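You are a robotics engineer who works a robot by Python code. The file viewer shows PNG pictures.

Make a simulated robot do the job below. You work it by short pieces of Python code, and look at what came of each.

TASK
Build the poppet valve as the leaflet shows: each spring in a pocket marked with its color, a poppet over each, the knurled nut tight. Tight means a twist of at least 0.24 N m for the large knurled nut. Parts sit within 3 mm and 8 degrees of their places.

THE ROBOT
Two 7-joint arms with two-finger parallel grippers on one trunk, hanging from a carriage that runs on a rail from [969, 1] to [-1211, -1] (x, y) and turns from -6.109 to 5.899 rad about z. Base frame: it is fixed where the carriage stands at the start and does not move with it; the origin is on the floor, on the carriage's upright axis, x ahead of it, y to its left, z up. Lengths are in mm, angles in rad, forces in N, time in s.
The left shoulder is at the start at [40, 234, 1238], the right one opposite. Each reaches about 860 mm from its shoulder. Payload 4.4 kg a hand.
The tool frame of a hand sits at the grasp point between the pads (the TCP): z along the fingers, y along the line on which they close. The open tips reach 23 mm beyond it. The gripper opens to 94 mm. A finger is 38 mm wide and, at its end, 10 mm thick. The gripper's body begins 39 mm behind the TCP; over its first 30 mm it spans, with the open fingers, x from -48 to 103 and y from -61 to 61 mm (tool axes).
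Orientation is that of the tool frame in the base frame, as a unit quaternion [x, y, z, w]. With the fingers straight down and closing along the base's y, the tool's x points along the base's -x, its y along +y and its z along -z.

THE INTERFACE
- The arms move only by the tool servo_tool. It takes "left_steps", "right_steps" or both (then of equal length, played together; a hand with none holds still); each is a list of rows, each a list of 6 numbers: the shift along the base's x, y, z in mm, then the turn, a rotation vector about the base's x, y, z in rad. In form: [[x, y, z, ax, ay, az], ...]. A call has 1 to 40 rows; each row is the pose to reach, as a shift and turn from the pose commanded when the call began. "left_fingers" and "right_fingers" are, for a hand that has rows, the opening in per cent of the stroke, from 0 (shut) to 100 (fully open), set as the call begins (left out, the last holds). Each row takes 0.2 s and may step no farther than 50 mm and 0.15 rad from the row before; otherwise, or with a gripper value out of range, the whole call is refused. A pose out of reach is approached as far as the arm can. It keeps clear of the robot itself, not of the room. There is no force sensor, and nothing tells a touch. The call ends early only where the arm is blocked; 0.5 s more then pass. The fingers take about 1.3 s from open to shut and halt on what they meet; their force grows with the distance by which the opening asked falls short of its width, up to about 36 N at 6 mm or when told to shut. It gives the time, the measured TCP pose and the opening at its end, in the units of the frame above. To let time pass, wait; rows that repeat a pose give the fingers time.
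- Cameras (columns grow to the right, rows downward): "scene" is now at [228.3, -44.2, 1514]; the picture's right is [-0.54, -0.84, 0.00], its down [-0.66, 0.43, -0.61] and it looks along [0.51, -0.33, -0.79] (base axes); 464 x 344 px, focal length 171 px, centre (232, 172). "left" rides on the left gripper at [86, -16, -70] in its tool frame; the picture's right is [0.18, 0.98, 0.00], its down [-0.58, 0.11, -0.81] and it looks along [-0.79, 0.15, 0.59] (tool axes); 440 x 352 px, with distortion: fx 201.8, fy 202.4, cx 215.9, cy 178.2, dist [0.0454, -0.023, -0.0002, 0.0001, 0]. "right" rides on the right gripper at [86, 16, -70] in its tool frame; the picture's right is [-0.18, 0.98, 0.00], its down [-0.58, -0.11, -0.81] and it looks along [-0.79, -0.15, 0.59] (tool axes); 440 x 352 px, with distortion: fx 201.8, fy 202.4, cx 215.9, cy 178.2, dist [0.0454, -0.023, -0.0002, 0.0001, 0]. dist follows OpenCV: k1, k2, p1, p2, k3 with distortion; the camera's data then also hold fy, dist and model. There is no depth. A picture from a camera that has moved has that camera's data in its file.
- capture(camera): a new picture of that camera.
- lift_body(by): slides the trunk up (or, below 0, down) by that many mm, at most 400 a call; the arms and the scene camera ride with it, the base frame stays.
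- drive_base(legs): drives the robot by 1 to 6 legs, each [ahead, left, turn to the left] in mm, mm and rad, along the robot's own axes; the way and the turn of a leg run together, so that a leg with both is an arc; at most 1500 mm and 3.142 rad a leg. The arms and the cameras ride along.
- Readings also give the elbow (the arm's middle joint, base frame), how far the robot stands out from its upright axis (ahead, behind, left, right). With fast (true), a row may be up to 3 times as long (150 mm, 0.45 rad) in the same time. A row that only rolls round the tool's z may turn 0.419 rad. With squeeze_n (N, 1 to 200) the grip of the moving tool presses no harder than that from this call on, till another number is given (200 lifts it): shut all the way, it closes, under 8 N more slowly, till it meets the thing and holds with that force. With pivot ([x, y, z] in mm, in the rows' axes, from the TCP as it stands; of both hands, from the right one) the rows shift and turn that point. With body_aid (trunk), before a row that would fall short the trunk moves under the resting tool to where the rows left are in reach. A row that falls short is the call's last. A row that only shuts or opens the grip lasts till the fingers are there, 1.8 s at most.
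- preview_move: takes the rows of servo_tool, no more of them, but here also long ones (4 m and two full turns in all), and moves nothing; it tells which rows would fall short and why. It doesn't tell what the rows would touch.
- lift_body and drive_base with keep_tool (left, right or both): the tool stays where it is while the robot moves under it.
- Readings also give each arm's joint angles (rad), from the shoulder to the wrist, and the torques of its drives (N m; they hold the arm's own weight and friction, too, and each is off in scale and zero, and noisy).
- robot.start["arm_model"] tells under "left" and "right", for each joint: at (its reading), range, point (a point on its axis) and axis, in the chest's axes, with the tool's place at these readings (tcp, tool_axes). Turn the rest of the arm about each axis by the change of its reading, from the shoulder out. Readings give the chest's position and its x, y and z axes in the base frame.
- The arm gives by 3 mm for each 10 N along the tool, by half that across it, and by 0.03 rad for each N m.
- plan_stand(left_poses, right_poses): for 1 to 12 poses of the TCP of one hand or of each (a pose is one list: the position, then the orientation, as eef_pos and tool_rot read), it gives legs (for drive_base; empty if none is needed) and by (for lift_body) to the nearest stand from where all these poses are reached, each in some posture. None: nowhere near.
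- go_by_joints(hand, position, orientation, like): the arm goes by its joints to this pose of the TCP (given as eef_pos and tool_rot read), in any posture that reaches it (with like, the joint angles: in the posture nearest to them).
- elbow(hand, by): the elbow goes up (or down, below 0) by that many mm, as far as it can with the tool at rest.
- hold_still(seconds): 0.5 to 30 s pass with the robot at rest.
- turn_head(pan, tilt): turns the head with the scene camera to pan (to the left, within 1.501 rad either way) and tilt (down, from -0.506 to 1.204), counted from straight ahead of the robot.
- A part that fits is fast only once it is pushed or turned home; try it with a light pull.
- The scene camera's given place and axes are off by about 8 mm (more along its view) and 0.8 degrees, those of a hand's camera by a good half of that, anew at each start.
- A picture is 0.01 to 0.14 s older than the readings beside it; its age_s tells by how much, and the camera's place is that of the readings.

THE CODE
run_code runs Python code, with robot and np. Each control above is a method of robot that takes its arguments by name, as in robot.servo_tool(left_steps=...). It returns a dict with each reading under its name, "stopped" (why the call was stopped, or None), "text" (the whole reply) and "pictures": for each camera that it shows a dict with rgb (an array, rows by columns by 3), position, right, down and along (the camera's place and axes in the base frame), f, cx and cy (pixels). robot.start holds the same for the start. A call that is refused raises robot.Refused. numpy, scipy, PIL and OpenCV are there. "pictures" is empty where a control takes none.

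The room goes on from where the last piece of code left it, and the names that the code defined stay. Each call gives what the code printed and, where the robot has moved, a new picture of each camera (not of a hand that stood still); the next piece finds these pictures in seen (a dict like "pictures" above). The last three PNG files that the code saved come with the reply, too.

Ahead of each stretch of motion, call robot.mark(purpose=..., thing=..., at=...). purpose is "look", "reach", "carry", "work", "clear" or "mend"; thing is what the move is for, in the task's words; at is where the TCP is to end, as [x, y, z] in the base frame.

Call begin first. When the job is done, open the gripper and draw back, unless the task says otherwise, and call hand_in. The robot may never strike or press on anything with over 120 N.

Request:
begin()

```text
The code runs in /workdir/runs/start0.
time: 0.0
left_eef_pos: [462.0, 170.4, 1202.6]
left_tool_rot: [-0.001, 1.0, 0.0, 0.0]
left_grip_width: 94.0
left_joint angles: [1.478, 0.667, -1.068, 1.955, 1.674, -2.011, 1.293]
left_joint torques: [18.12, 0.33, 7.72, -1.48, -0.02, -0.01, 0.08]
left_elbow: [349.5, 444.3, 1224.8]
right_eef_pos: [464.2, -227.9, 1160.3]
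right_tool_rot: [0.0, 1.0, 0.0, 0.0]
right_grip_width: 93.9
right_joint angles: [1.316, 0.796, -0.984, 1.998, 1.571, -2.011, 1.15]
right_joint torques: [18.86, 0.75, 7.01, -0.56, 0.42, -0.16, -0.14]
right_elbow: [316.7, -483.5, 1182.9]
trunk travel left (down, up): [-375.0, 395.0]
robot x, y, heading: [-0.8, 2.7, 0.001]
stands out: [516.0, 94.0, 523.0, 564.0]
chest position: [-0.5, -0.2, 1238.3]
chest axes: [[1.0, 0.0, 0.0], [0.0, 1.0, 0.0], [0.0, 0.0, 1.0]]
head pan, tilt: [-0.574, 0.911]
at 0 s; pictures: scene, right, left
```

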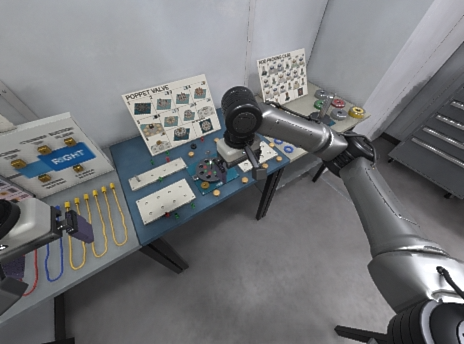

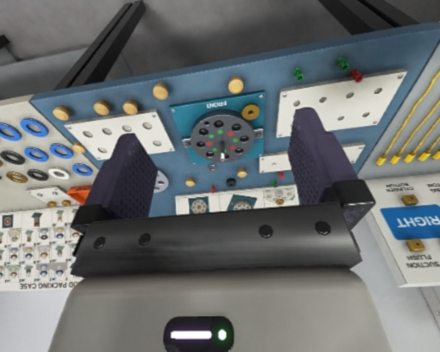

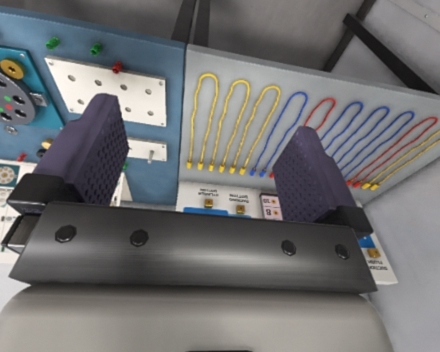

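```python
from PIL import Image
import cv2, json
print(robot.start.keys())
for k,v in robot.start['pictures'].items():
    print(k,{a:(b if a!='rgb' else b.shape) for a,b in v.items()})
print(robot.start['arm_model'])
def up(img,name,box=None,s=4):
    if box is not None:
        img=img[box[1]:box[3],box[0]:box[2]]
    im=cv2.resize(img,None,fx=s,fy=s,interpolation=cv2.INTER_CUBIC)
    Image.fromarray(im).save(name)
P=robot.start['pictures']
up(P['scene']['rgb'],'a.png',(100,60,320,250),6)
up(P['right']['rgb'],'b.png',(20,40,420,240),3.5)
```

```text
dict_keys(['stopped', 'text', 'time', 'left_eef_pos', 'left_tool_rot', 'left_grip_width', 'left_joint angles', 'left_joint torques', 'left_elbow', 'right_eef_pos', 'right_tool_rot', 'right_grip_width', 'right_joint angles', 'right_joint torques', 'right_elbow', 'trunk travel left (down, up)', 'robot x, y, heading', 'stands out', 'chest position', 'chest axes', 'head pan, tilt', 'pictures', 'arm_model'])
scene {'position': array([ 228.3,  -44.2, 1514. ]), 'right': array([-0.5436, -0.8394,  0.    ]), 'down': array([-0.663 ,  0.4293, -0.6133]), 'along': array([ 0.5148, -0.3334, -0.7899]), 'f': 171.0, 'cx': 232.0, 'cy': 172.0, 'age_s': 0.031, 'rgb': (344, 464, 3)}
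right {'position': array([ 377.7, -209.7, 1229.9]), 'right': array([ 1.831e-01,  9.830e-01, -5.000e-04]), 'down': array([ 0.5822, -0.1081,  0.8059]), 'along': array([ 0.7921, -0.1479, -0.5922]), 'f': 201.8, 'cx': 215.9, 'cy': 178.2, 'fy': 202.4, 'dist': array([ 0.0454, -0.023 , -0.0002,  0.0001,  0.    ]), 'model': 'radial', 'age_s': 0.054, 'rgb': (352, 440, 3)}
left {'position': array([ 377.4,  155.1, 1273.3]), 'right': array([-1.840e-01,  9.829e-01,  8.000e-04]), 'down': array([0.5809, 0.1081, 0.8067]), 'along': array([ 0.7929,  0.1489, -0.5909]), 'f': 201.8, 'cx': 215.9, 'cy': 178.2, 'fy': 202.4, 'dist': array([ 0.0454, -0.023 , -0.0002,  0.0001,  0.    ]), 'model': 'radial', 'age_s': 0.026, 'rgb': (352, 440, 3)}
{'left': {'at': [1.4776, 0.66637, -1.06832, 1.95564, 1.67412, -2.0101, 1.29399], 'range': [[-1.15192, 2.96706], [-0.40143, 2.56563], [-2.56563, 2.56563], [0.03491, 2.51327], [-2.86234, 2.86234], [-2.00713, 2.00713], [-3.00197, 3.00197]], 'point': [[40.0, 161.4, 0.0], [40.0, 234.3, 0.0], [127.9, 303.8, -8.2], [351.4, 444.3, -14.0], [406.7, 363.4, 33.2], [461.5, 170.8, 127.3], [461.5, 170.8, 72.3]], 'axis': [[0.0, -1.0, 0.0], [0.0931, 0.0, 0.9957], [-0.7827, -0.6181, 0.0732], [0.2148, -0.3786, -0.9003], [-0.2477, 0.8706, -0.4252], [-0.9619, -0.2736, 0.0001], [0.0001, 0.0, 1.0]], 'slides': [False, False, False, False, False, False, False], 'tcp': [461.5, 170.8, -34.7], 'tool_axes': [[-1.0, -0.0003, 0.0001], [-0.0003, 1.0, 0.0], [-0.0001, 0.0, -1.0]]}, 'right': {'at': [1.31668, 0.79552, -0.98367, 1.99875, 1.57062, -2.0101, 1.14982], 'range': [[-1.15192, 2.96706], [-0.40143, 2.56563], [-2.56563, 2.56563], [0.03491, 2.51327], [-2.86234, 2.86234], [-2.00713, 2.00713], [-3.00197, 3.00197]], 'point': [[40.0, -161.4, 0.0], [40.0, -234.4, 0.0], [116.1, -314.6, -19.7], [316.1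, -483.6, -53.8], [383.1, -410.2, -9.5], [464.8, -227.3, 84.5], [464.8, -227.3, 29.5]], 'axis': [[0.0, -1.0, 0.0], [-0.2514, 0.0, -0.9679], [0.6775, -0.7142, -0.176], [-0.1736, -0.3877, 0.9053], [0.3692, 0.8266, 0.4248], [0.913, -0.408, 0.0006], [0.0003, -0.0006, -1.0]], 'slides': [False, False, False, False, False, False, False], 'tcp': [464.8, -227.4, -77.5], 'tool_axes': [[-1.0, -0.0007, -0.0003], [-0.0007, 1.0, -0.0006], [0.0003, -0.0006, -1.0]]}}
at 0 s; pictures: a.png, b.png
```

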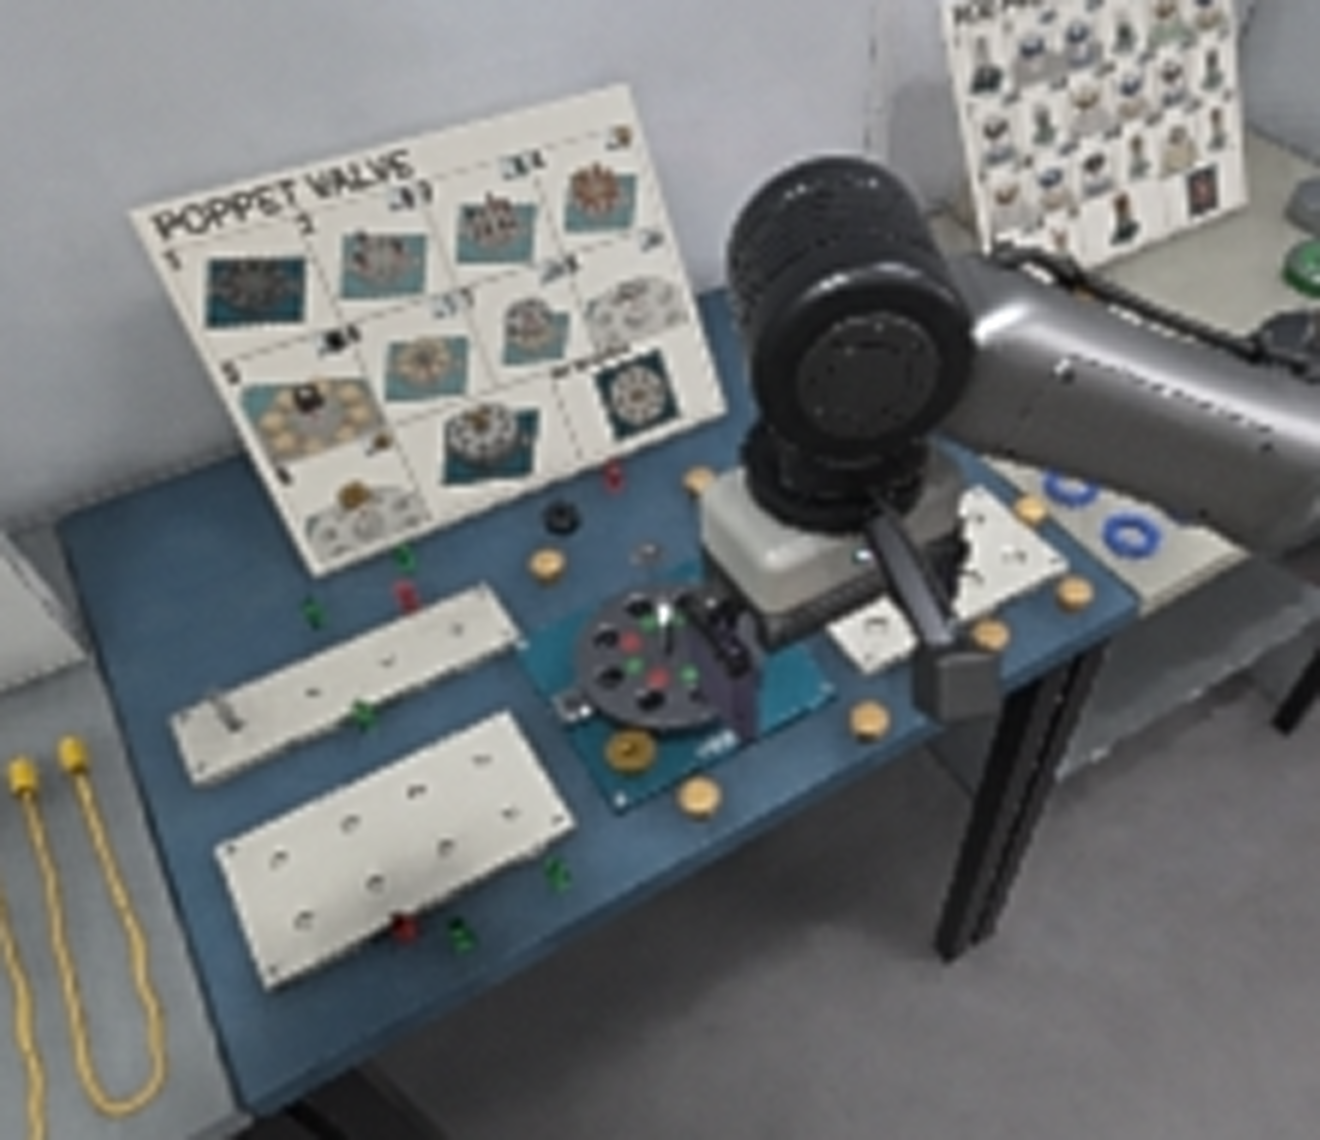

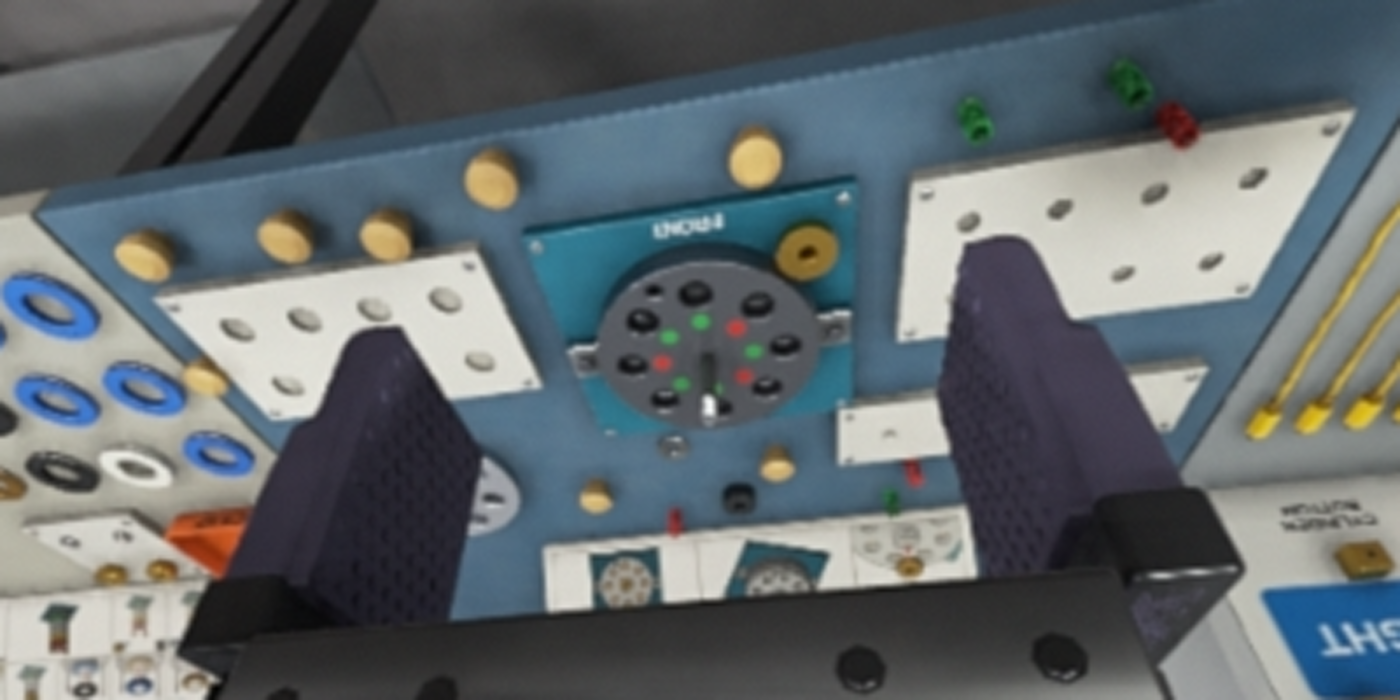

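```python
from scipy.spatial.transform import Rotation as Rot
from scipy.optimize import least_squares
np.set_printoptions(precision=2,suppress=True,linewidth=160)
def KD(c):
    K=np.array([[c['f'],0,c['cx']],[0,c.get('fy',c['f']),c['cy']],[0,0,1.]])
    return K,np.array(c.get('dist',np.zeros(5)),float)
def Rc(c): return np.array([c['right'],c['down'],c['along']]).T
def ray(c,uv):
    K,D=KD(c)
    n=cv2.undistortPoints(np.array(uv,float).reshape(-1,1,2),K,D).reshape(-1,2)
    d=np.c_[n,np.ones(len(n))]@Rc(c).T
    d/=np.linalg.norm(d,axis=1)[:,None]
    return d[0] if np.ndim(uv)==1 else d
def onz(c,uv,z):
    d=ray(c,uv); p=np.array(c['position'])
    if d.ndim==1: return p+d*(z-p[2])/d[2]
    return p+d*((z-p[2])/d[:,2])[:,None]
def proj(c,X):
    K,D=KD(c)
    X=np.array(X,float); one=X.ndim==1
    Y=(X.reshape(-1,3)-c['position'])@Rc(c)
    x=Y[:,0]/Y[:,2]; y=Y[:,1]/Y[:,2]; r2=x*x+y*y
    k=1+D[0]*r2+D[1]*r2*r2+D[4]*r2**3
    xd=x*k+2*D[2]*x*y+D[3]*(r2+2*x*x); yd=y*k+D[2]*(r2+2*y*y)+2*D[3]*x*y
    uv=np.c_[K[0,0]*xd+K[0,2],K[1,1]*yd+K[1,2]]
    return uv[0] if one else uv
def tri(obs):
    A=np.zeros((3,3));b=np.zeros(3)
    for c,uv in obs:
        d=ray(c,uv);M=np.eye(3)-np.outer(d,d);A+=M;b+=M@c['position']
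    X=np.linalg.solve(A,b)
    return X,[np.round(proj(c,X)-np.array(uv),1) for c,uv in obs]
S0,R0,L0=P['scene'],P['right'],P['left']
def sa(x,y): return (100+(x+.5)/6-.5,60+(y+.5)/6-.5)
def sb(x,y): return (20+(x+.5)/3.5-.5,40+(y+.5)/3.5-.5)
for n,a,b in [('nut',(630,750),(808,252)),('pop1',(699,797),(755,160)),('pop2',(869,720),(491,180)),('pop5',(1074,592),(143,255)),('g',(558,875),(975,120)),('tablecorner',(1138,600),(38,215)),('whitecorner',(269,987),(1353,107)),('blk',(562,517),(738,497)),('teal',(620,808),(855,178)),('leaf',(317,575),(975,505))]:
    print(n,tri([(S0,sa(*a)),(R0,sb(*b))]))
up(P['left']['rgb'],'a.png',(0,0,220,230),5)
```

```text
nut (array([ 689.01, -183.5 ,  813.62]), [array([0.1, 0.6]), array([-0.2,  1.2])])
pop1 (array([ 625.05, -211.94,  802.22]), [array([0.3, 0.7]), array([0.2, 1.8])])
pop2 (array([ 671.84, -424.6 ,  687.17]), [array([0.8, 0.8]), array([1.4, 2.4])])
pop5 (array([ 537.55, -491.3 ,  954.82]), [array([0.7, 1.4]), array([1.7, 4.5])])
g (array([612.87, -86.62, 822.82]), [array([0.3, 0.6]), array([-0.1,  1.6])])
tablecorner (array([ 520.8 , -546.02,  930.81]), [array([0.3, 1.1]), array([0.9, 3.3])])
whitecorner (array([642.04, 115.69, 826.43]), [array([0.2, 0.5]), array([-0.3,  1.2])])
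blk (array([1020.34, -269.79,  771.58]), [array([ 0.2, -0.4]), array([ 0.4, -0.6])])
teal (array([ 642.48, -152.  ,  813.99]), [array([0.4, 0.9]), array([-0. ,  2.2])])
leaf (array([1026.71,  -28.63,  811.99]), [array([-0. ,  0.2]), array([-0.2,  0.2])])
at 0 s; pictures: a.png
```

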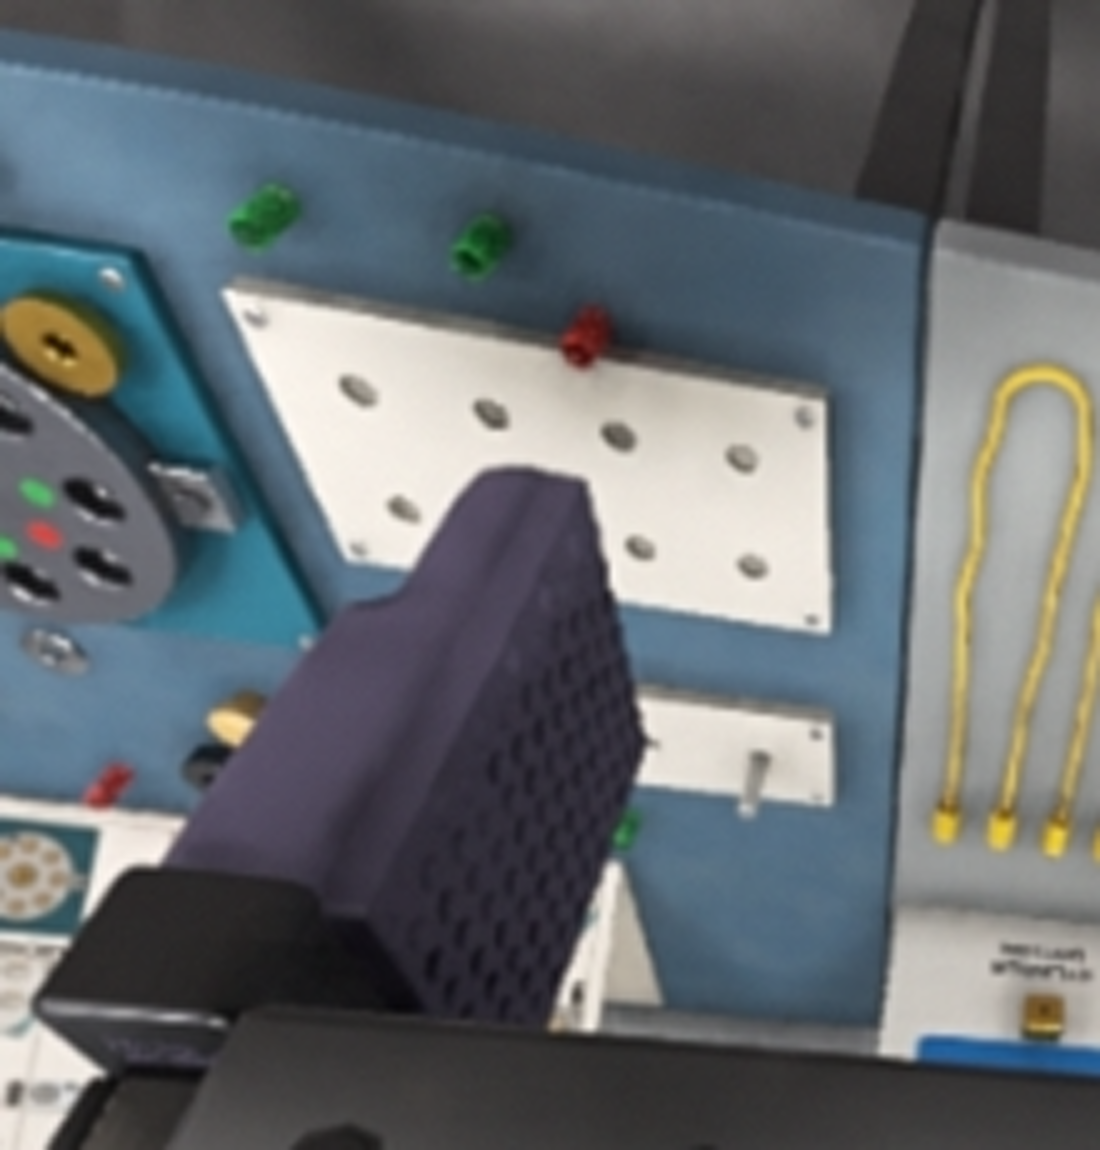

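```python
def sl(x,y): return ((x+.5)/5-.5,(y+.5)/5-.5)
for n,a,b,c in [('nut',(630,750),(808,252),(58,345)),('g',(558,875),(975,120),(262,215)),('whitecorner',(269,987),(1353,107),(826,390)),('wc2',(575,825),(912,173),(223,289)),('teal',(620,808),(855,178),(133,257)),('wash',(650,552),(673,446),(54,650)),('red',(614,475),(676,522),(110,785))]:
    print(n,tri([(L0,sl(*c)),(R0,sb(*b))]),tri([(S0,sa(*a)),(L0,sl(*c)),(R0,sb(*b))]))
def topview(c,z,x0,x1,y0,y1,s=2,name=None,grid=50):
    xs=np.arange(x1,x0,-1/s); ys=np.arange(y1,y0,-1/s)
    X,Y=np.meshgrid(xs,ys,indexing='ij')
    pts=np.c_[X.ravel(),Y.ravel(),np.full(X.size,z)]
    uv=proj(c,pts).astype(np.float32)
    behind=((pts-c['position'])@np.array(c['along']))<5
    uv[behind]=-100
    im=cv2.remap(c['rgb'],uv[:,0].reshape(X.shape),uv[:,1].reshape(X.shape),cv2.INTER_CUBIC)
    if grid:
        for gx in np.arange(np.ceil(x0/grid)*grid,x1,grid):
            r=int((x1-gx)*s); cv2.line(im,(0,r),(12,r),(255,255,0),1); cv2.putText(im,str(int(gx)),(14,r+4),0,0.45,(255,255,0),1)
        for gy in np.arange(np.ceil(y0/grid)*grid,y1,grid):
            q=int((y1-gy)*s); cv2.line(im,(q,0),(q,12),(255,255,0),1); cv2.putText(im,str(int(gy)),(q-15,26),0,0.45,(255,255,0),1)
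    if name: Image.fromarray(im).save(name)
    return im
topview(S0,805,550,1200,-720,220,1.4,'a.png');topview(R0,805,550,1200,-720,220,1.4,'b.png');
```

```text
nut (array([ 635.99, -187.18,  879.64]), [array([0. , 0.4]), array([-0. , -0.4])]) (array([ 637.13, -180.13,  884.17]), [array([2.9, 0.3]), array([3.1, 2.8]), array([3.8, 0.9])])
g (array([ 582.1 , -100.49,  867.14]), [array([0.1, 1.3]), array([ 0.1, -1.3])]) (array([583.4 , -94.09, 870.45]), [array([ 2.9, -0.1]), array([3.5, 3.6]), array([ 4.3, -0.3])])
whitecorner (array([616.45,  90.84, 854.86]), [array([-0.2,  2. ]), array([ 0.6, -2.5])]) (array([619.11,  97.14, 856.55]), [array([ 3.5, -0.1]), array([2.7, 4.3]), array([ 4.2, -1.2])])
wc2 (array([ 611.49, -128.14,  861.84]), [array([-0. , -0.5]), array([-0. ,  0.5])]) (array([ 613.17, -121.45,  866.  ]), [array([3. , 0.3]), array([3.2, 2.1]), array([3.9, 1.9])])
teal (array([ 608.35, -158.27,  859.19]), [array([0. , 0.4]), array([-0. , -0.4])]) (array([ 610.11, -152.86,  863.12]), [array([2.4, 0.5]), array([2.6, 2.9]), array([3.1, 1.1])])
wash (array([ 829.23, -305.92,  851.53]), [array([ 0.1, -0.4]), array([0. , 0.4])]) (array([ 829.75, -297.76,  857.23]), [array([2.7, 0.8]), array([2.5, 1.6]), array([2.7, 1.7])])
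red (array([ 925.68, -322.48,  863.19]), [array([ 0.1, -0.3]), array([-0. ,  0.2])]) (array([ 925.94, -313.81,  868.5 ]), [array([2.8, 0.7]), array([2.5, 1.5]), array([2.6, 1.4])])
at 0 s; pictures: a.png, b.png
```

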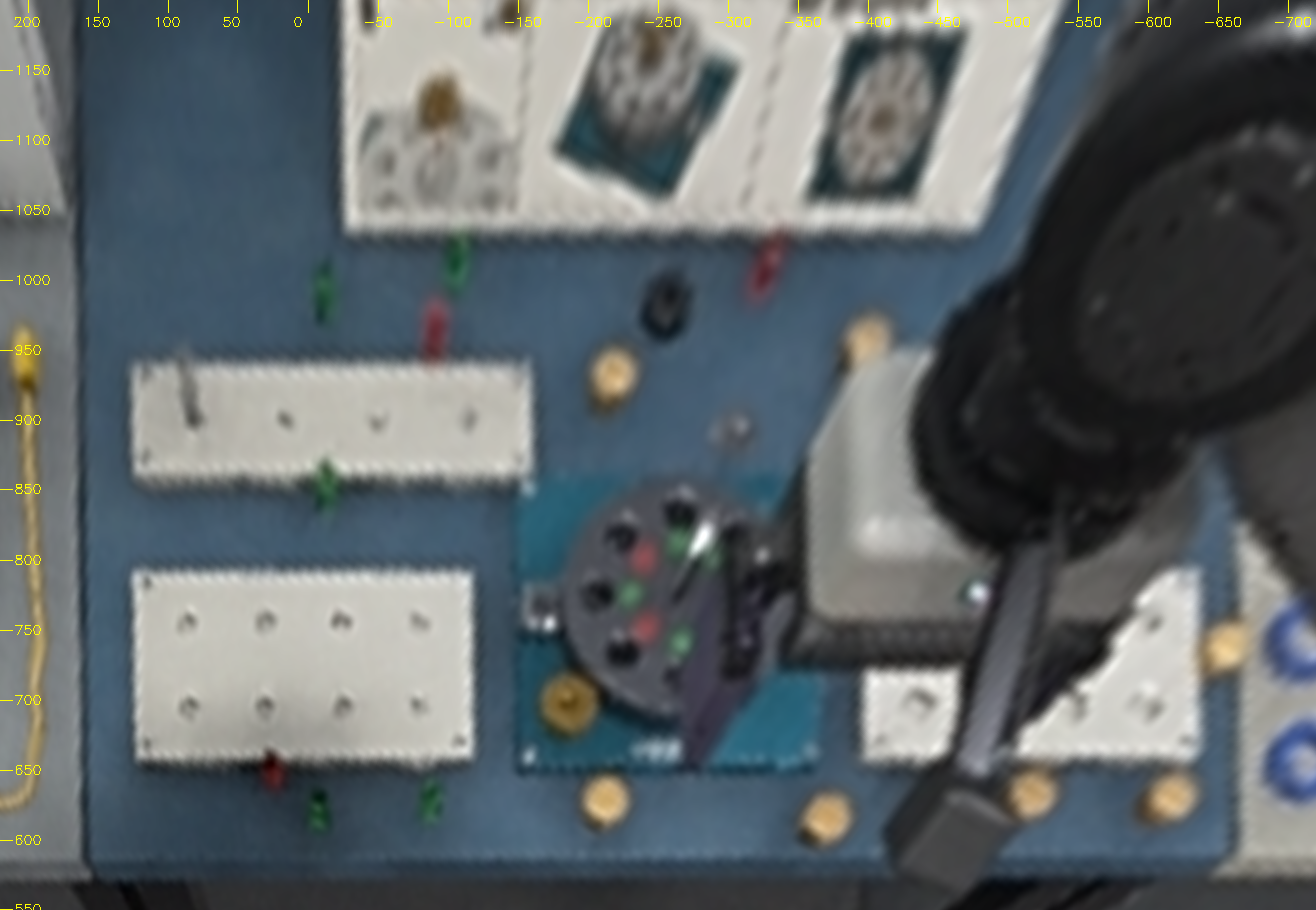

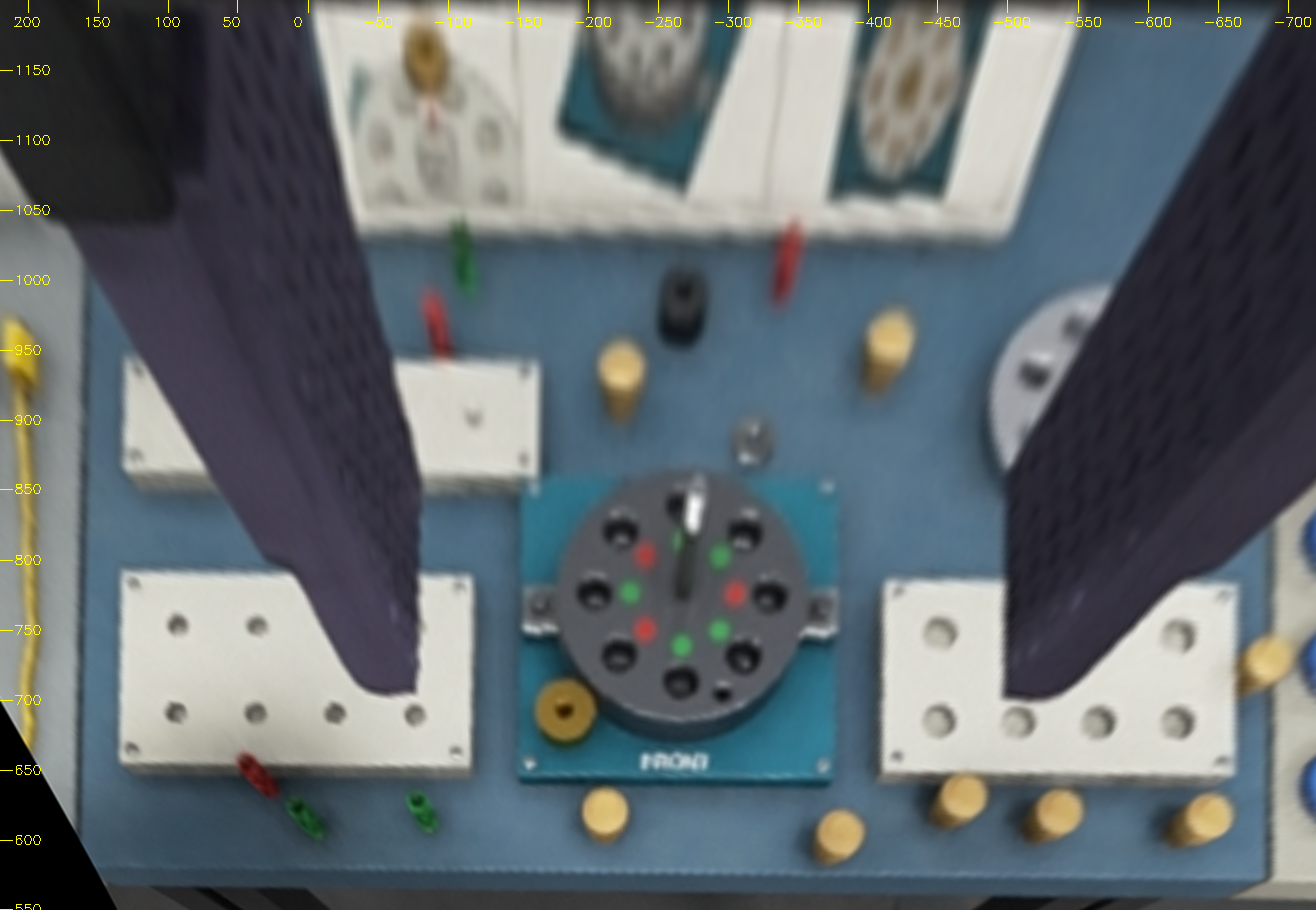

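```python
# leaflet corners in scene
cs=[sa(317,575),sa(725,412),sa(628,85),sa(130,210)]
bl=onz(S0,cs[0],855);br=onz(S0,cs[1],855);print(bl,br)
def f(p):
    t,h=p; u=np.array([np.cos(t),0,np.sin(t)])*h
    return np.r_[proj(S0,br+u)-cs[2],proj(S0,bl+u)-cs[3]]
r=least_squares(f,[1,300]);print(r.x,r.fun)
AM=robot.start['arm_model']
def fk(q,hand='right',chest=np.array([0,0,1238.3]),full=False):
    m=AM[hand];R=np.eye(3);t=np.zeros(3);pts=[]
    for i in range(7):
        p=np.array(m['point'][i]);a=np.array(m['axis'][i]);a=a/np.linalg.norm(a)
        pts.append(R@p+t+chest)
        Ri=Rot.from_rotvec(a*(q[i]-m['at'][i])).as_matrix()
        t=t+R@(p-Ri@p);R=R@Ri
    T=R@np.array(m['tcp'])+t+chest;RR=R@np.array(m['tool_axes']).T
    return (T,RR,np.array(pts)) if full else (T,RR)
RD=np.diag([-1.,1,-1])
def Ryaw(y,tilt=0): return Rot.from_rotvec([0,0,y]).as_matrix()@Rot.from_rotvec([0,-tilt,0]).as_matrix()@RD
def quat(R): return list(Rot.from_matrix(R).as_quat())
poses=[[935,-110,885],[920,-20,885],[830,70,900],[580,-20,885],[585,-212,890],[585,-590,890],[680,-630,890],[840,-520,885],[700,-255,1050],[925,-322,885]]
print(robot.plan_stand(right_poses=[p+quat(Ryaw(0)) for p in poses]))
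```

```text
[979.02 -30.1  855.  ] [ 979.19 -446.45  855.  ]
[  1.08 300.5 ] [-0.16 -0.54 -0.19  0.63]
{'stopped': None, 'text': 'legs: [[299.3, 0.2, 0.0], [0.0, 0.0, 0.524]]\nby: 100.0', 'legs': [[299.3, 0.2, 0.0], [0.0, 0.0, 0.524]], 'by': 100.0, 'pictures': {}}
at 0 s; pictures: scene
```

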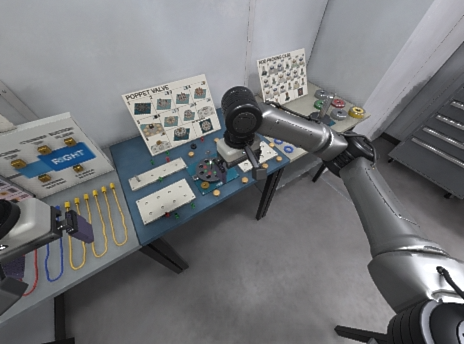

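```python
def ik(T,R,q0,hand='right',chest=np.array([0,0,1238.3]),hd=0.,marg=0.05):
    rg=np.array(AM[hand]['range']);Rh=Rot.from_rotvec([0,0,hd]).as_matrix()
    T2=Rh.T@(np.array(T)-chest);R2=Rh.T@R
    def f(q):
        t,r=fk(q,hand,np.zeros(3))
        return np.r_[t-T2,200*Rot.from_matrix(r@R2.T).as_rotvec(),0.3*(q-q0)]
    s=least_squares(f,np.clip(q0,rg[:,0]+marg+1e-3,rg[:,1]-marg-1e-3),bounds=(rg[:,0]+marg,rg[:,1]-marg))
    return s.x,np.linalg.norm(s.fun[:6])
q0=np.array(robot.start['right_joint angles'])
for dx,dz,hd in [(300,0,0),(330,0,0),(330,50,0),(300,50,0.25),(300,100,0.524)]:
    print(dx,dz,hd)
    for p in poses+[[585,-212,1000]]:
        q,e=ik(p,Ryaw(0),q0,chest=np.array([dx,0,1238.3+dz]),hd=hd)
        print('  ',p,q,round(e,1))
```

```text
300 0 0
   [935, -110, 885] [ 1.14  0.28 -1.31  1.05  1.14 -1.48  0.74] 0.0
   [920, -20, 885] [ 1.15  0.11 -1.35  0.98  1.13 -1.48  0.85] 0.0
   [830, 70, 900] [ 1.1   0.04 -1.38  1.26  1.07 -1.58  1.17] 0.0
   [580, -20, 885] [ 0.78  0.37 -1.45  2.2   0.85 -1.83  1.69] 0.0
   [585, -212, 890] [ 0.7   0.97 -1.32  2.42  0.9  -1.6   1.38] 0.0
   [585, -590, 890] [ 0.93  1.7  -1.58  1.86  1.45 -0.93  0.2 ] 0.0
   [680, -630, 890] [ 0.84  1.49 -1.32  1.51  1.54 -1.09  0.02] 0.0
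   [840, -520, 885] [ 0.95  1.03 -1.14  1.24  1.32 -1.36  0.16] 0.0
   [700, -255, 1050] [ 1.07  1.   -1.05  2.25  1.41 -1.8   1.16] 0.0
   [925, -322, 885] [ 1.08  0.65 -1.22  1.15  1.2  -1.45  0.46] 0.0
   [585, -212, 1000] [ 2.08  0.7  -2.52  2.46  1.47 -0.91  1.58] 29.7
330 0 0
   [935, -110, 885] [ 1.1   0.34 -1.31  1.22  1.12 -1.51  0.84] 0.0
   [920, -20, 885] [ 1.11  0.17 -1.34  1.16  1.1  -1.51  0.95] 0.0
   [830, 70, 900] [ 1.07  0.07 -1.38  1.39  1.06 -1.61  1.25] 0.0
   [580, -20, 885] [ 0.74  0.36 -1.48  2.27  0.81 -1.87  1.75] 0.0
   [585, -212, 890] [ 1.66  0.71 -2.52  2.46  0.87 -1.    1.92] 8.5
   [585, -590, 890] [ 0.95  1.77 -1.65  1.92  1.43 -0.89  0.19] 0.0
   [680, -630, 890] [ 0.87  1.56 -1.41  1.59  1.55 -1.03  0.04] 0.0
   [840, -520, 885] [ 0.9   1.12 -1.15  1.37  1.33 -1.33  0.22] 0.0
   [700, -255, 1050] [ 1.05  1.04 -1.05  2.35  1.43 -1.79  1.22] 0.0
   [925, -322, 885] [ 1.04  0.73 -1.21  1.31  1.2  -1.46  0.54] 0.0
   [585, -212, 1000] [ 2.05  0.68 -2.52  2.46  1.52 -0.91  1.56] 52.0
330 50 0
   [935, -110, 885] [ 1.05  0.31 -1.34  1.12  1.09 -1.41  0.79] 0.0
   [920, -20, 885] [ 1.06  0.13 -1.37  1.05  1.07 -1.42  0.9 ] 0.0
   [830, 70, 900] [ 1.01  0.06 -1.42  1.3   1.   -1.52  1.21] 0.0
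   [580, -20, 885] [ 0.67  0.38 -1.53  2.17  0.7  -1.76  1.68] 0.0
   [585, -212, 890] [ 0.59  0.97 -1.4   2.38  0.73 -1.51  1.39] 0.0
   [585, -590, 890] [ 0.82  1.67 -1.64  1.83  1.4  -0.76  0.23] 0.0
   [680, -630, 890] [ 0.75  1.48 -1.39  1.5   1.54 -0.94  0.02] 0.0
   [840, -520, 885] [ 0.84  1.06 -1.16  1.27  1.31 -1.24  0.19] 0.0
   [700, -255, 1050] [ 0.96  1.05 -1.12  2.32  1.29 -1.7   1.19] 0.0
   [925, -322, 885] [ 0.99  0.68 -1.24  1.21  1.17 -1.36  0.5 ] 0.0
   [585, -212, 1000] [ 1.87  0.69 -2.52  2.46  1.22 -0.93  1.74] 36.5
300 50 0.25
   [935, -110, 885] [ 0.97  0.62 -1.24  1.28  1.12 -1.4   0.87] 0.0
   [920, -20, 885] [ 1.01  0.45 -1.28  1.23  1.09 -1.43  0.99] 0.0
   [830, 70, 900] [ 0.98  0.34 -1.32  1.45  1.01 -1.53  1.3 ] 0.0
   [580, -20, 885] [ 0.61  0.58 -1.42  2.25  0.7  -1.73  1.78] 0.0
   [585, -212, 890] [ 0.51  1.2  -1.41  2.44  0.69 -1.35  1.56] 0.0
   [585, -590, 890] [ 1.    1.89 -2.01  1.82  1.5  -0.58  0.18] 0.0
   [680, -630, 890] [ 0.93  1.71 -1.81  1.51  1.78 -0.7  -0.06] 0.0
   [840, -520, 885] [ 0.72  1.36 -1.25  1.34  1.53 -1.03  0.21] 0.0
   [700, -255, 1050] [ 0.96  1.41 -1.19  2.4   1.34 -1.49  1.24] 0.0
   [925, -322, 885] [ 0.86  0.99 -1.16  1.33  1.25 -1.29  0.56] 0.0
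   [585, -212, 1000] [ 1.83  1.1  -2.52  2.46  1.25 -1.04  1.6 ] 55.8
300 100 0.524
   [935, -110, 885] [ 0.75  0.95 -1.18  1.44  1.15 -1.22  0.99] 0.0
   [920, -20, 885] [ 0.81  0.78 -1.2   1.41  1.08 -1.3   1.12] 0.0
   [830, 70, 900] [ 0.8   0.65 -1.24  1.61  0.97 -1.43  1.42] 0.0
   [580, -20, 885] [ 0.41  0.78 -1.37  2.26  0.55 -1.56  1.92] 0.0
   [585, -212, 890] [ 0.32  1.35 -1.55  2.39  0.39 -1.08  1.9 ] 0.0
   [585, -590, 890] [ 0.52  1.77 -2.23  1.68  1.1   0.14  0.88] 0.0
   [680, -630, 890] [ 1.26  1.86 -2.52  1.39  2.24 -0.42 -0.43] 0.0
   [840, -520, 885] [ 0.64  1.58 -1.69  1.33  1.98 -0.57  0.05] 0.0
   [700, -255, 1050] [ 1.88  1.88 -2.33  2.46  1.16 -1.37  1.18] 6.3
   [925, -322, 885] [ 0.64  1.32 -1.28  1.42  1.43 -0.93  0.64] 0.0
   [585, -212, 1000] [ 1.52  1.53 -2.52  2.46  0.89 -0.97  1.61] 63.1
at 0 s; pictures: none, as the robot has not moved
```

```python
robot.mark(purpose="reach",thing="poppet valve bench",at=[744,-228,1160])
r=robot.drive_base(legs=[[280,0,0]])
print(r['text'])
ST=r
```

```text
time: 2.3
left_eef_pos: [746.9, 171.1, 1202.9]
left_tool_rot: [-0.001, 1.0, 0.0, 0.0]
left_grip_width: 94.0
left_joint angles: [1.478, 0.667, -1.068, 1.957, 1.674, -2.011, 1.293]
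left_joint torques: [18.19, 0.37, 7.47, -1.49, -0.01, 0.0, 0.0]
left_elbow: [635.6, 443.0, 1222.7]
right_eef_pos: [749.7, -227.5, 1160.6]
right_tool_rot: [0.0, 1.0, 0.0, 0.0]
right_grip_width: 93.9
right_joint angles: [1.316, 0.796, -0.984, 1.998, 1.571, -2.011, 1.15]
right_joint torques: [18.57, 1.26, 6.84, -0.6, 0.42, -0.15, -0.15]
right_elbow: [599.6, -484.1, 1181.2]
trunk travel left (down, up): [-375.0, 395.0]
robot x, y, heading: [281.5, -0.7, -0.004]
stands out: [516.0, 94.0, 522.0, 564.0]
chest position: [284.8, 0.1, 1238.2]
chest axes: [[1.0, 0.0001, 0.0002], [-0.0001, 1.0, 0.0], [-0.0002, 0.0, 1.0]]
head pan, tilt: [-0.574, 0.911]
at 2 s; pictures: scene, right, left
```

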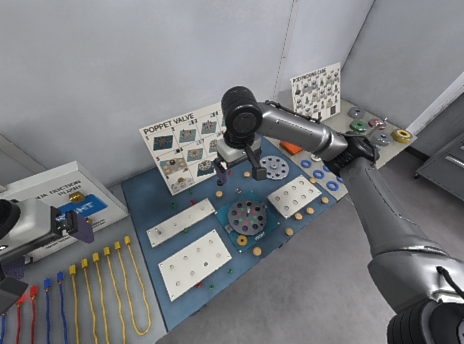

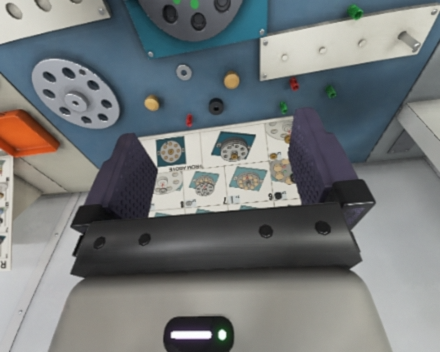

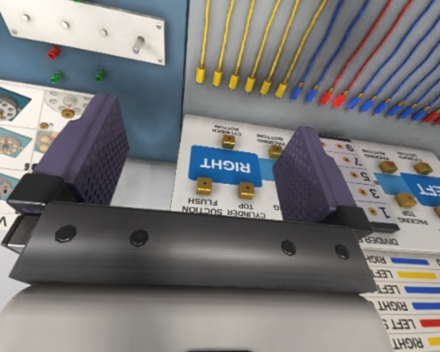

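```python
S1,R1,L1=seen['scene'],seen['right'],seen['left']
up(S1['rgb'],'a.png',(130,90,340,320),5.5)
up(R1['rgb'][::-1,::-1],'b.png',(0,130,440,352),3.2)
topview(S1,860,520,1000,-660,160,1.6,'c.png');
```

```text
at 2 s; pictures: a.png, b.png, c.png
```

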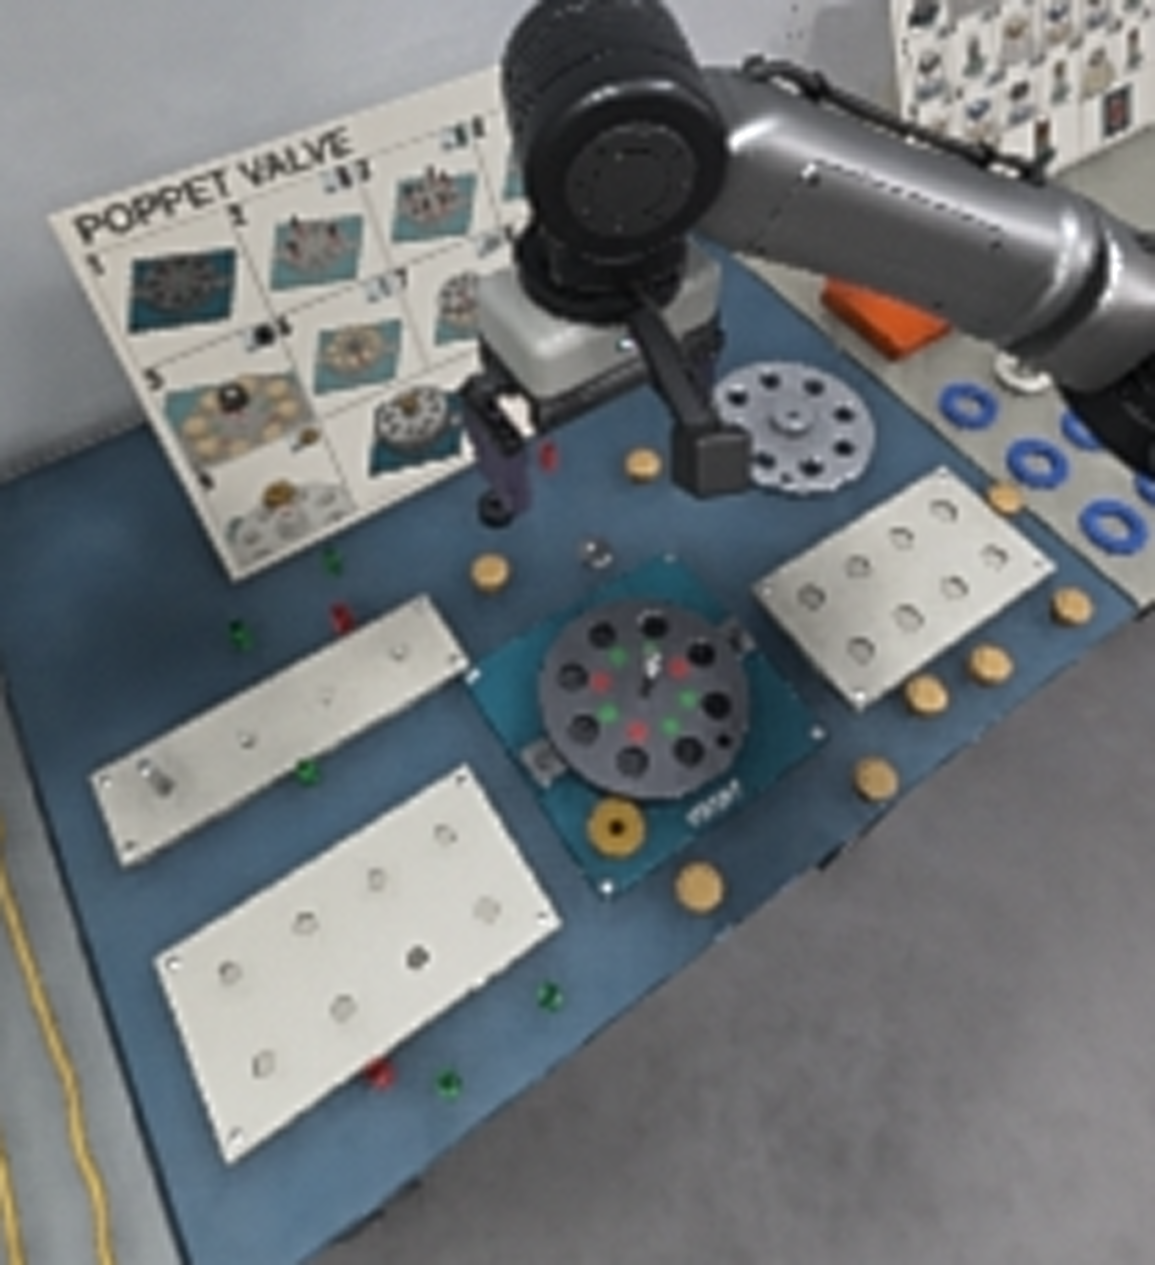

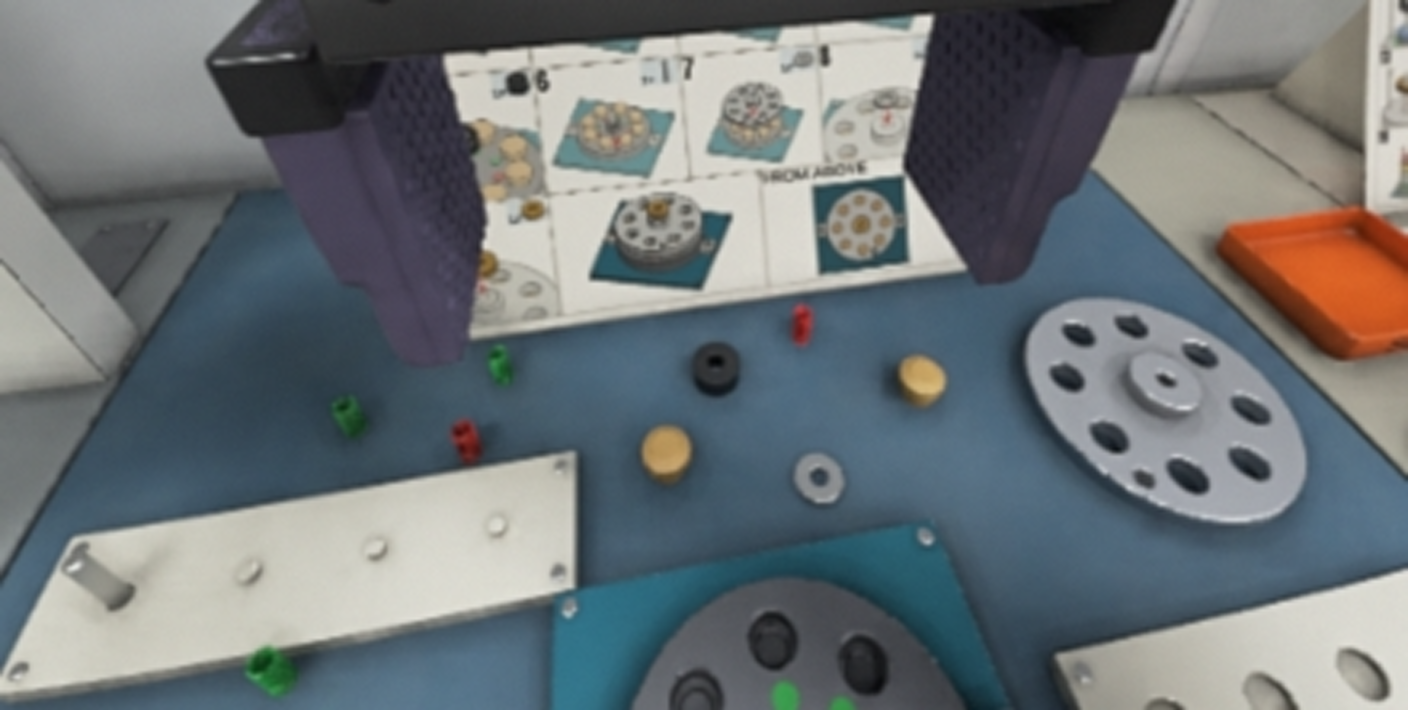

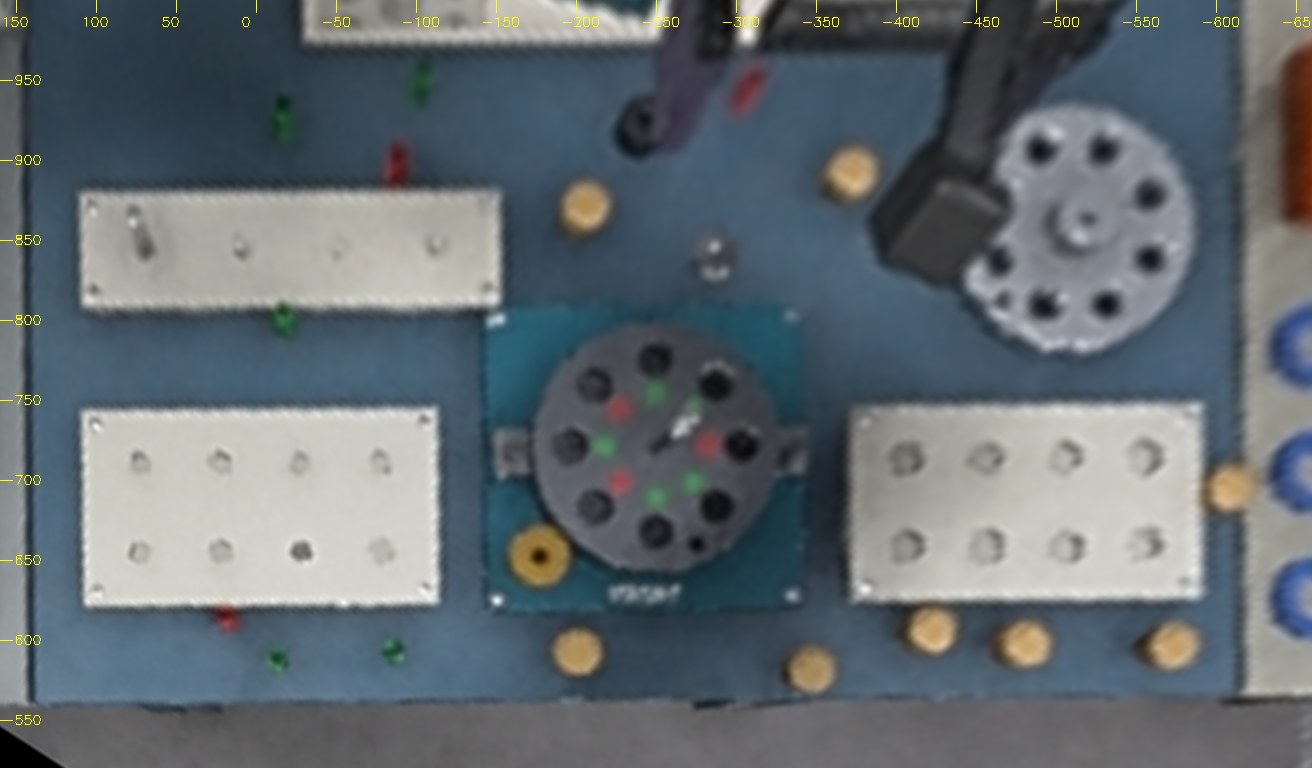

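```python
for rr,c in [(robot.start,R0),(ST,R1)]:
    p=np.array(rr['right_eef_pos']);q=np.array(rr['right_tool_rot']);R=Rot.from_quat(q).as_matrix()
    print(repr(rr['right_eef_pos']),repr(rr['right_tool_rot']),R.T@(c['position']-p),np.round((R.T@Rc(c)).T,4).tolist())
    print(fk(rr['right_joint angles'],chest=np.array(rr['chest position']))[0])
MOUNT_T=np.array([86,16,-70.]);MOUNT_R=RD.T@Rc(R1)
def camat(p,R):
    c=dict(R1);c['position']=np.array(p)+R@MOUNT_T;M=R@MOUNT_R
    c['right'],c['down'],c['along']=M.T
    return c
LU=np.array([np.cos(1.08),0,np.sin(1.08)]);LB=np.array([970,-35,853.])
def leafpt(u,v): return LB+np.array([0,-420*u,0])+LU*297*v
def showview(p,R,name):
    c=camat(p,R);im=cv2.resize(R1['rgb'],None,fx=2,fy=2)
    for v in [0,0.33,0.62,0.9,1]:
        uv=proj(c,[leafpt(u,v) for u in np.linspace(0,1,20)])*2
        cv2.polylines(im,[uv.astype(np.int32)],False,(255,0,0),1)
    for u in [0,.25,.5,.75,1]:
        uv=proj(c,[leafpt(u,v) for v in np.linspace(0,1,20)])*2
        cv2.polylines(im,[uv.astype(np.int32)],False,(255,0,0),1)
    Image.fromarray(im).save(name)
showview([940,-265,1110],Ryaw(0.13,0.62),'a.png')
showview([930,-290,1020],Ryaw(0.13,0.35),'b.png')
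```

```text
[464.2, -227.9, 1160.3] [0.0, 1.0, 0.0, 0.0] [ 86.5  18.2 -69.6] [[-0.1831, 0.983, 0.0005], [-0.5822, -0.1081, -0.8059], [-0.7921, -0.1479, 0.5922]]
[ 464.29 -228.01 1160.4 ]
[749.7, -227.5, 1160.6] [0.0, 1.0, 0.0, 0.0] [ 86.3  16.1 -69.5] [[-0.1819, 0.9833, -0.001], [-0.5805, -0.1081, -0.807], [-0.7936, -0.1462, 0.5905]]
[ 749.59 -227.71 1160.3 ]
at 2 s; pictures: a.png, b.png
```

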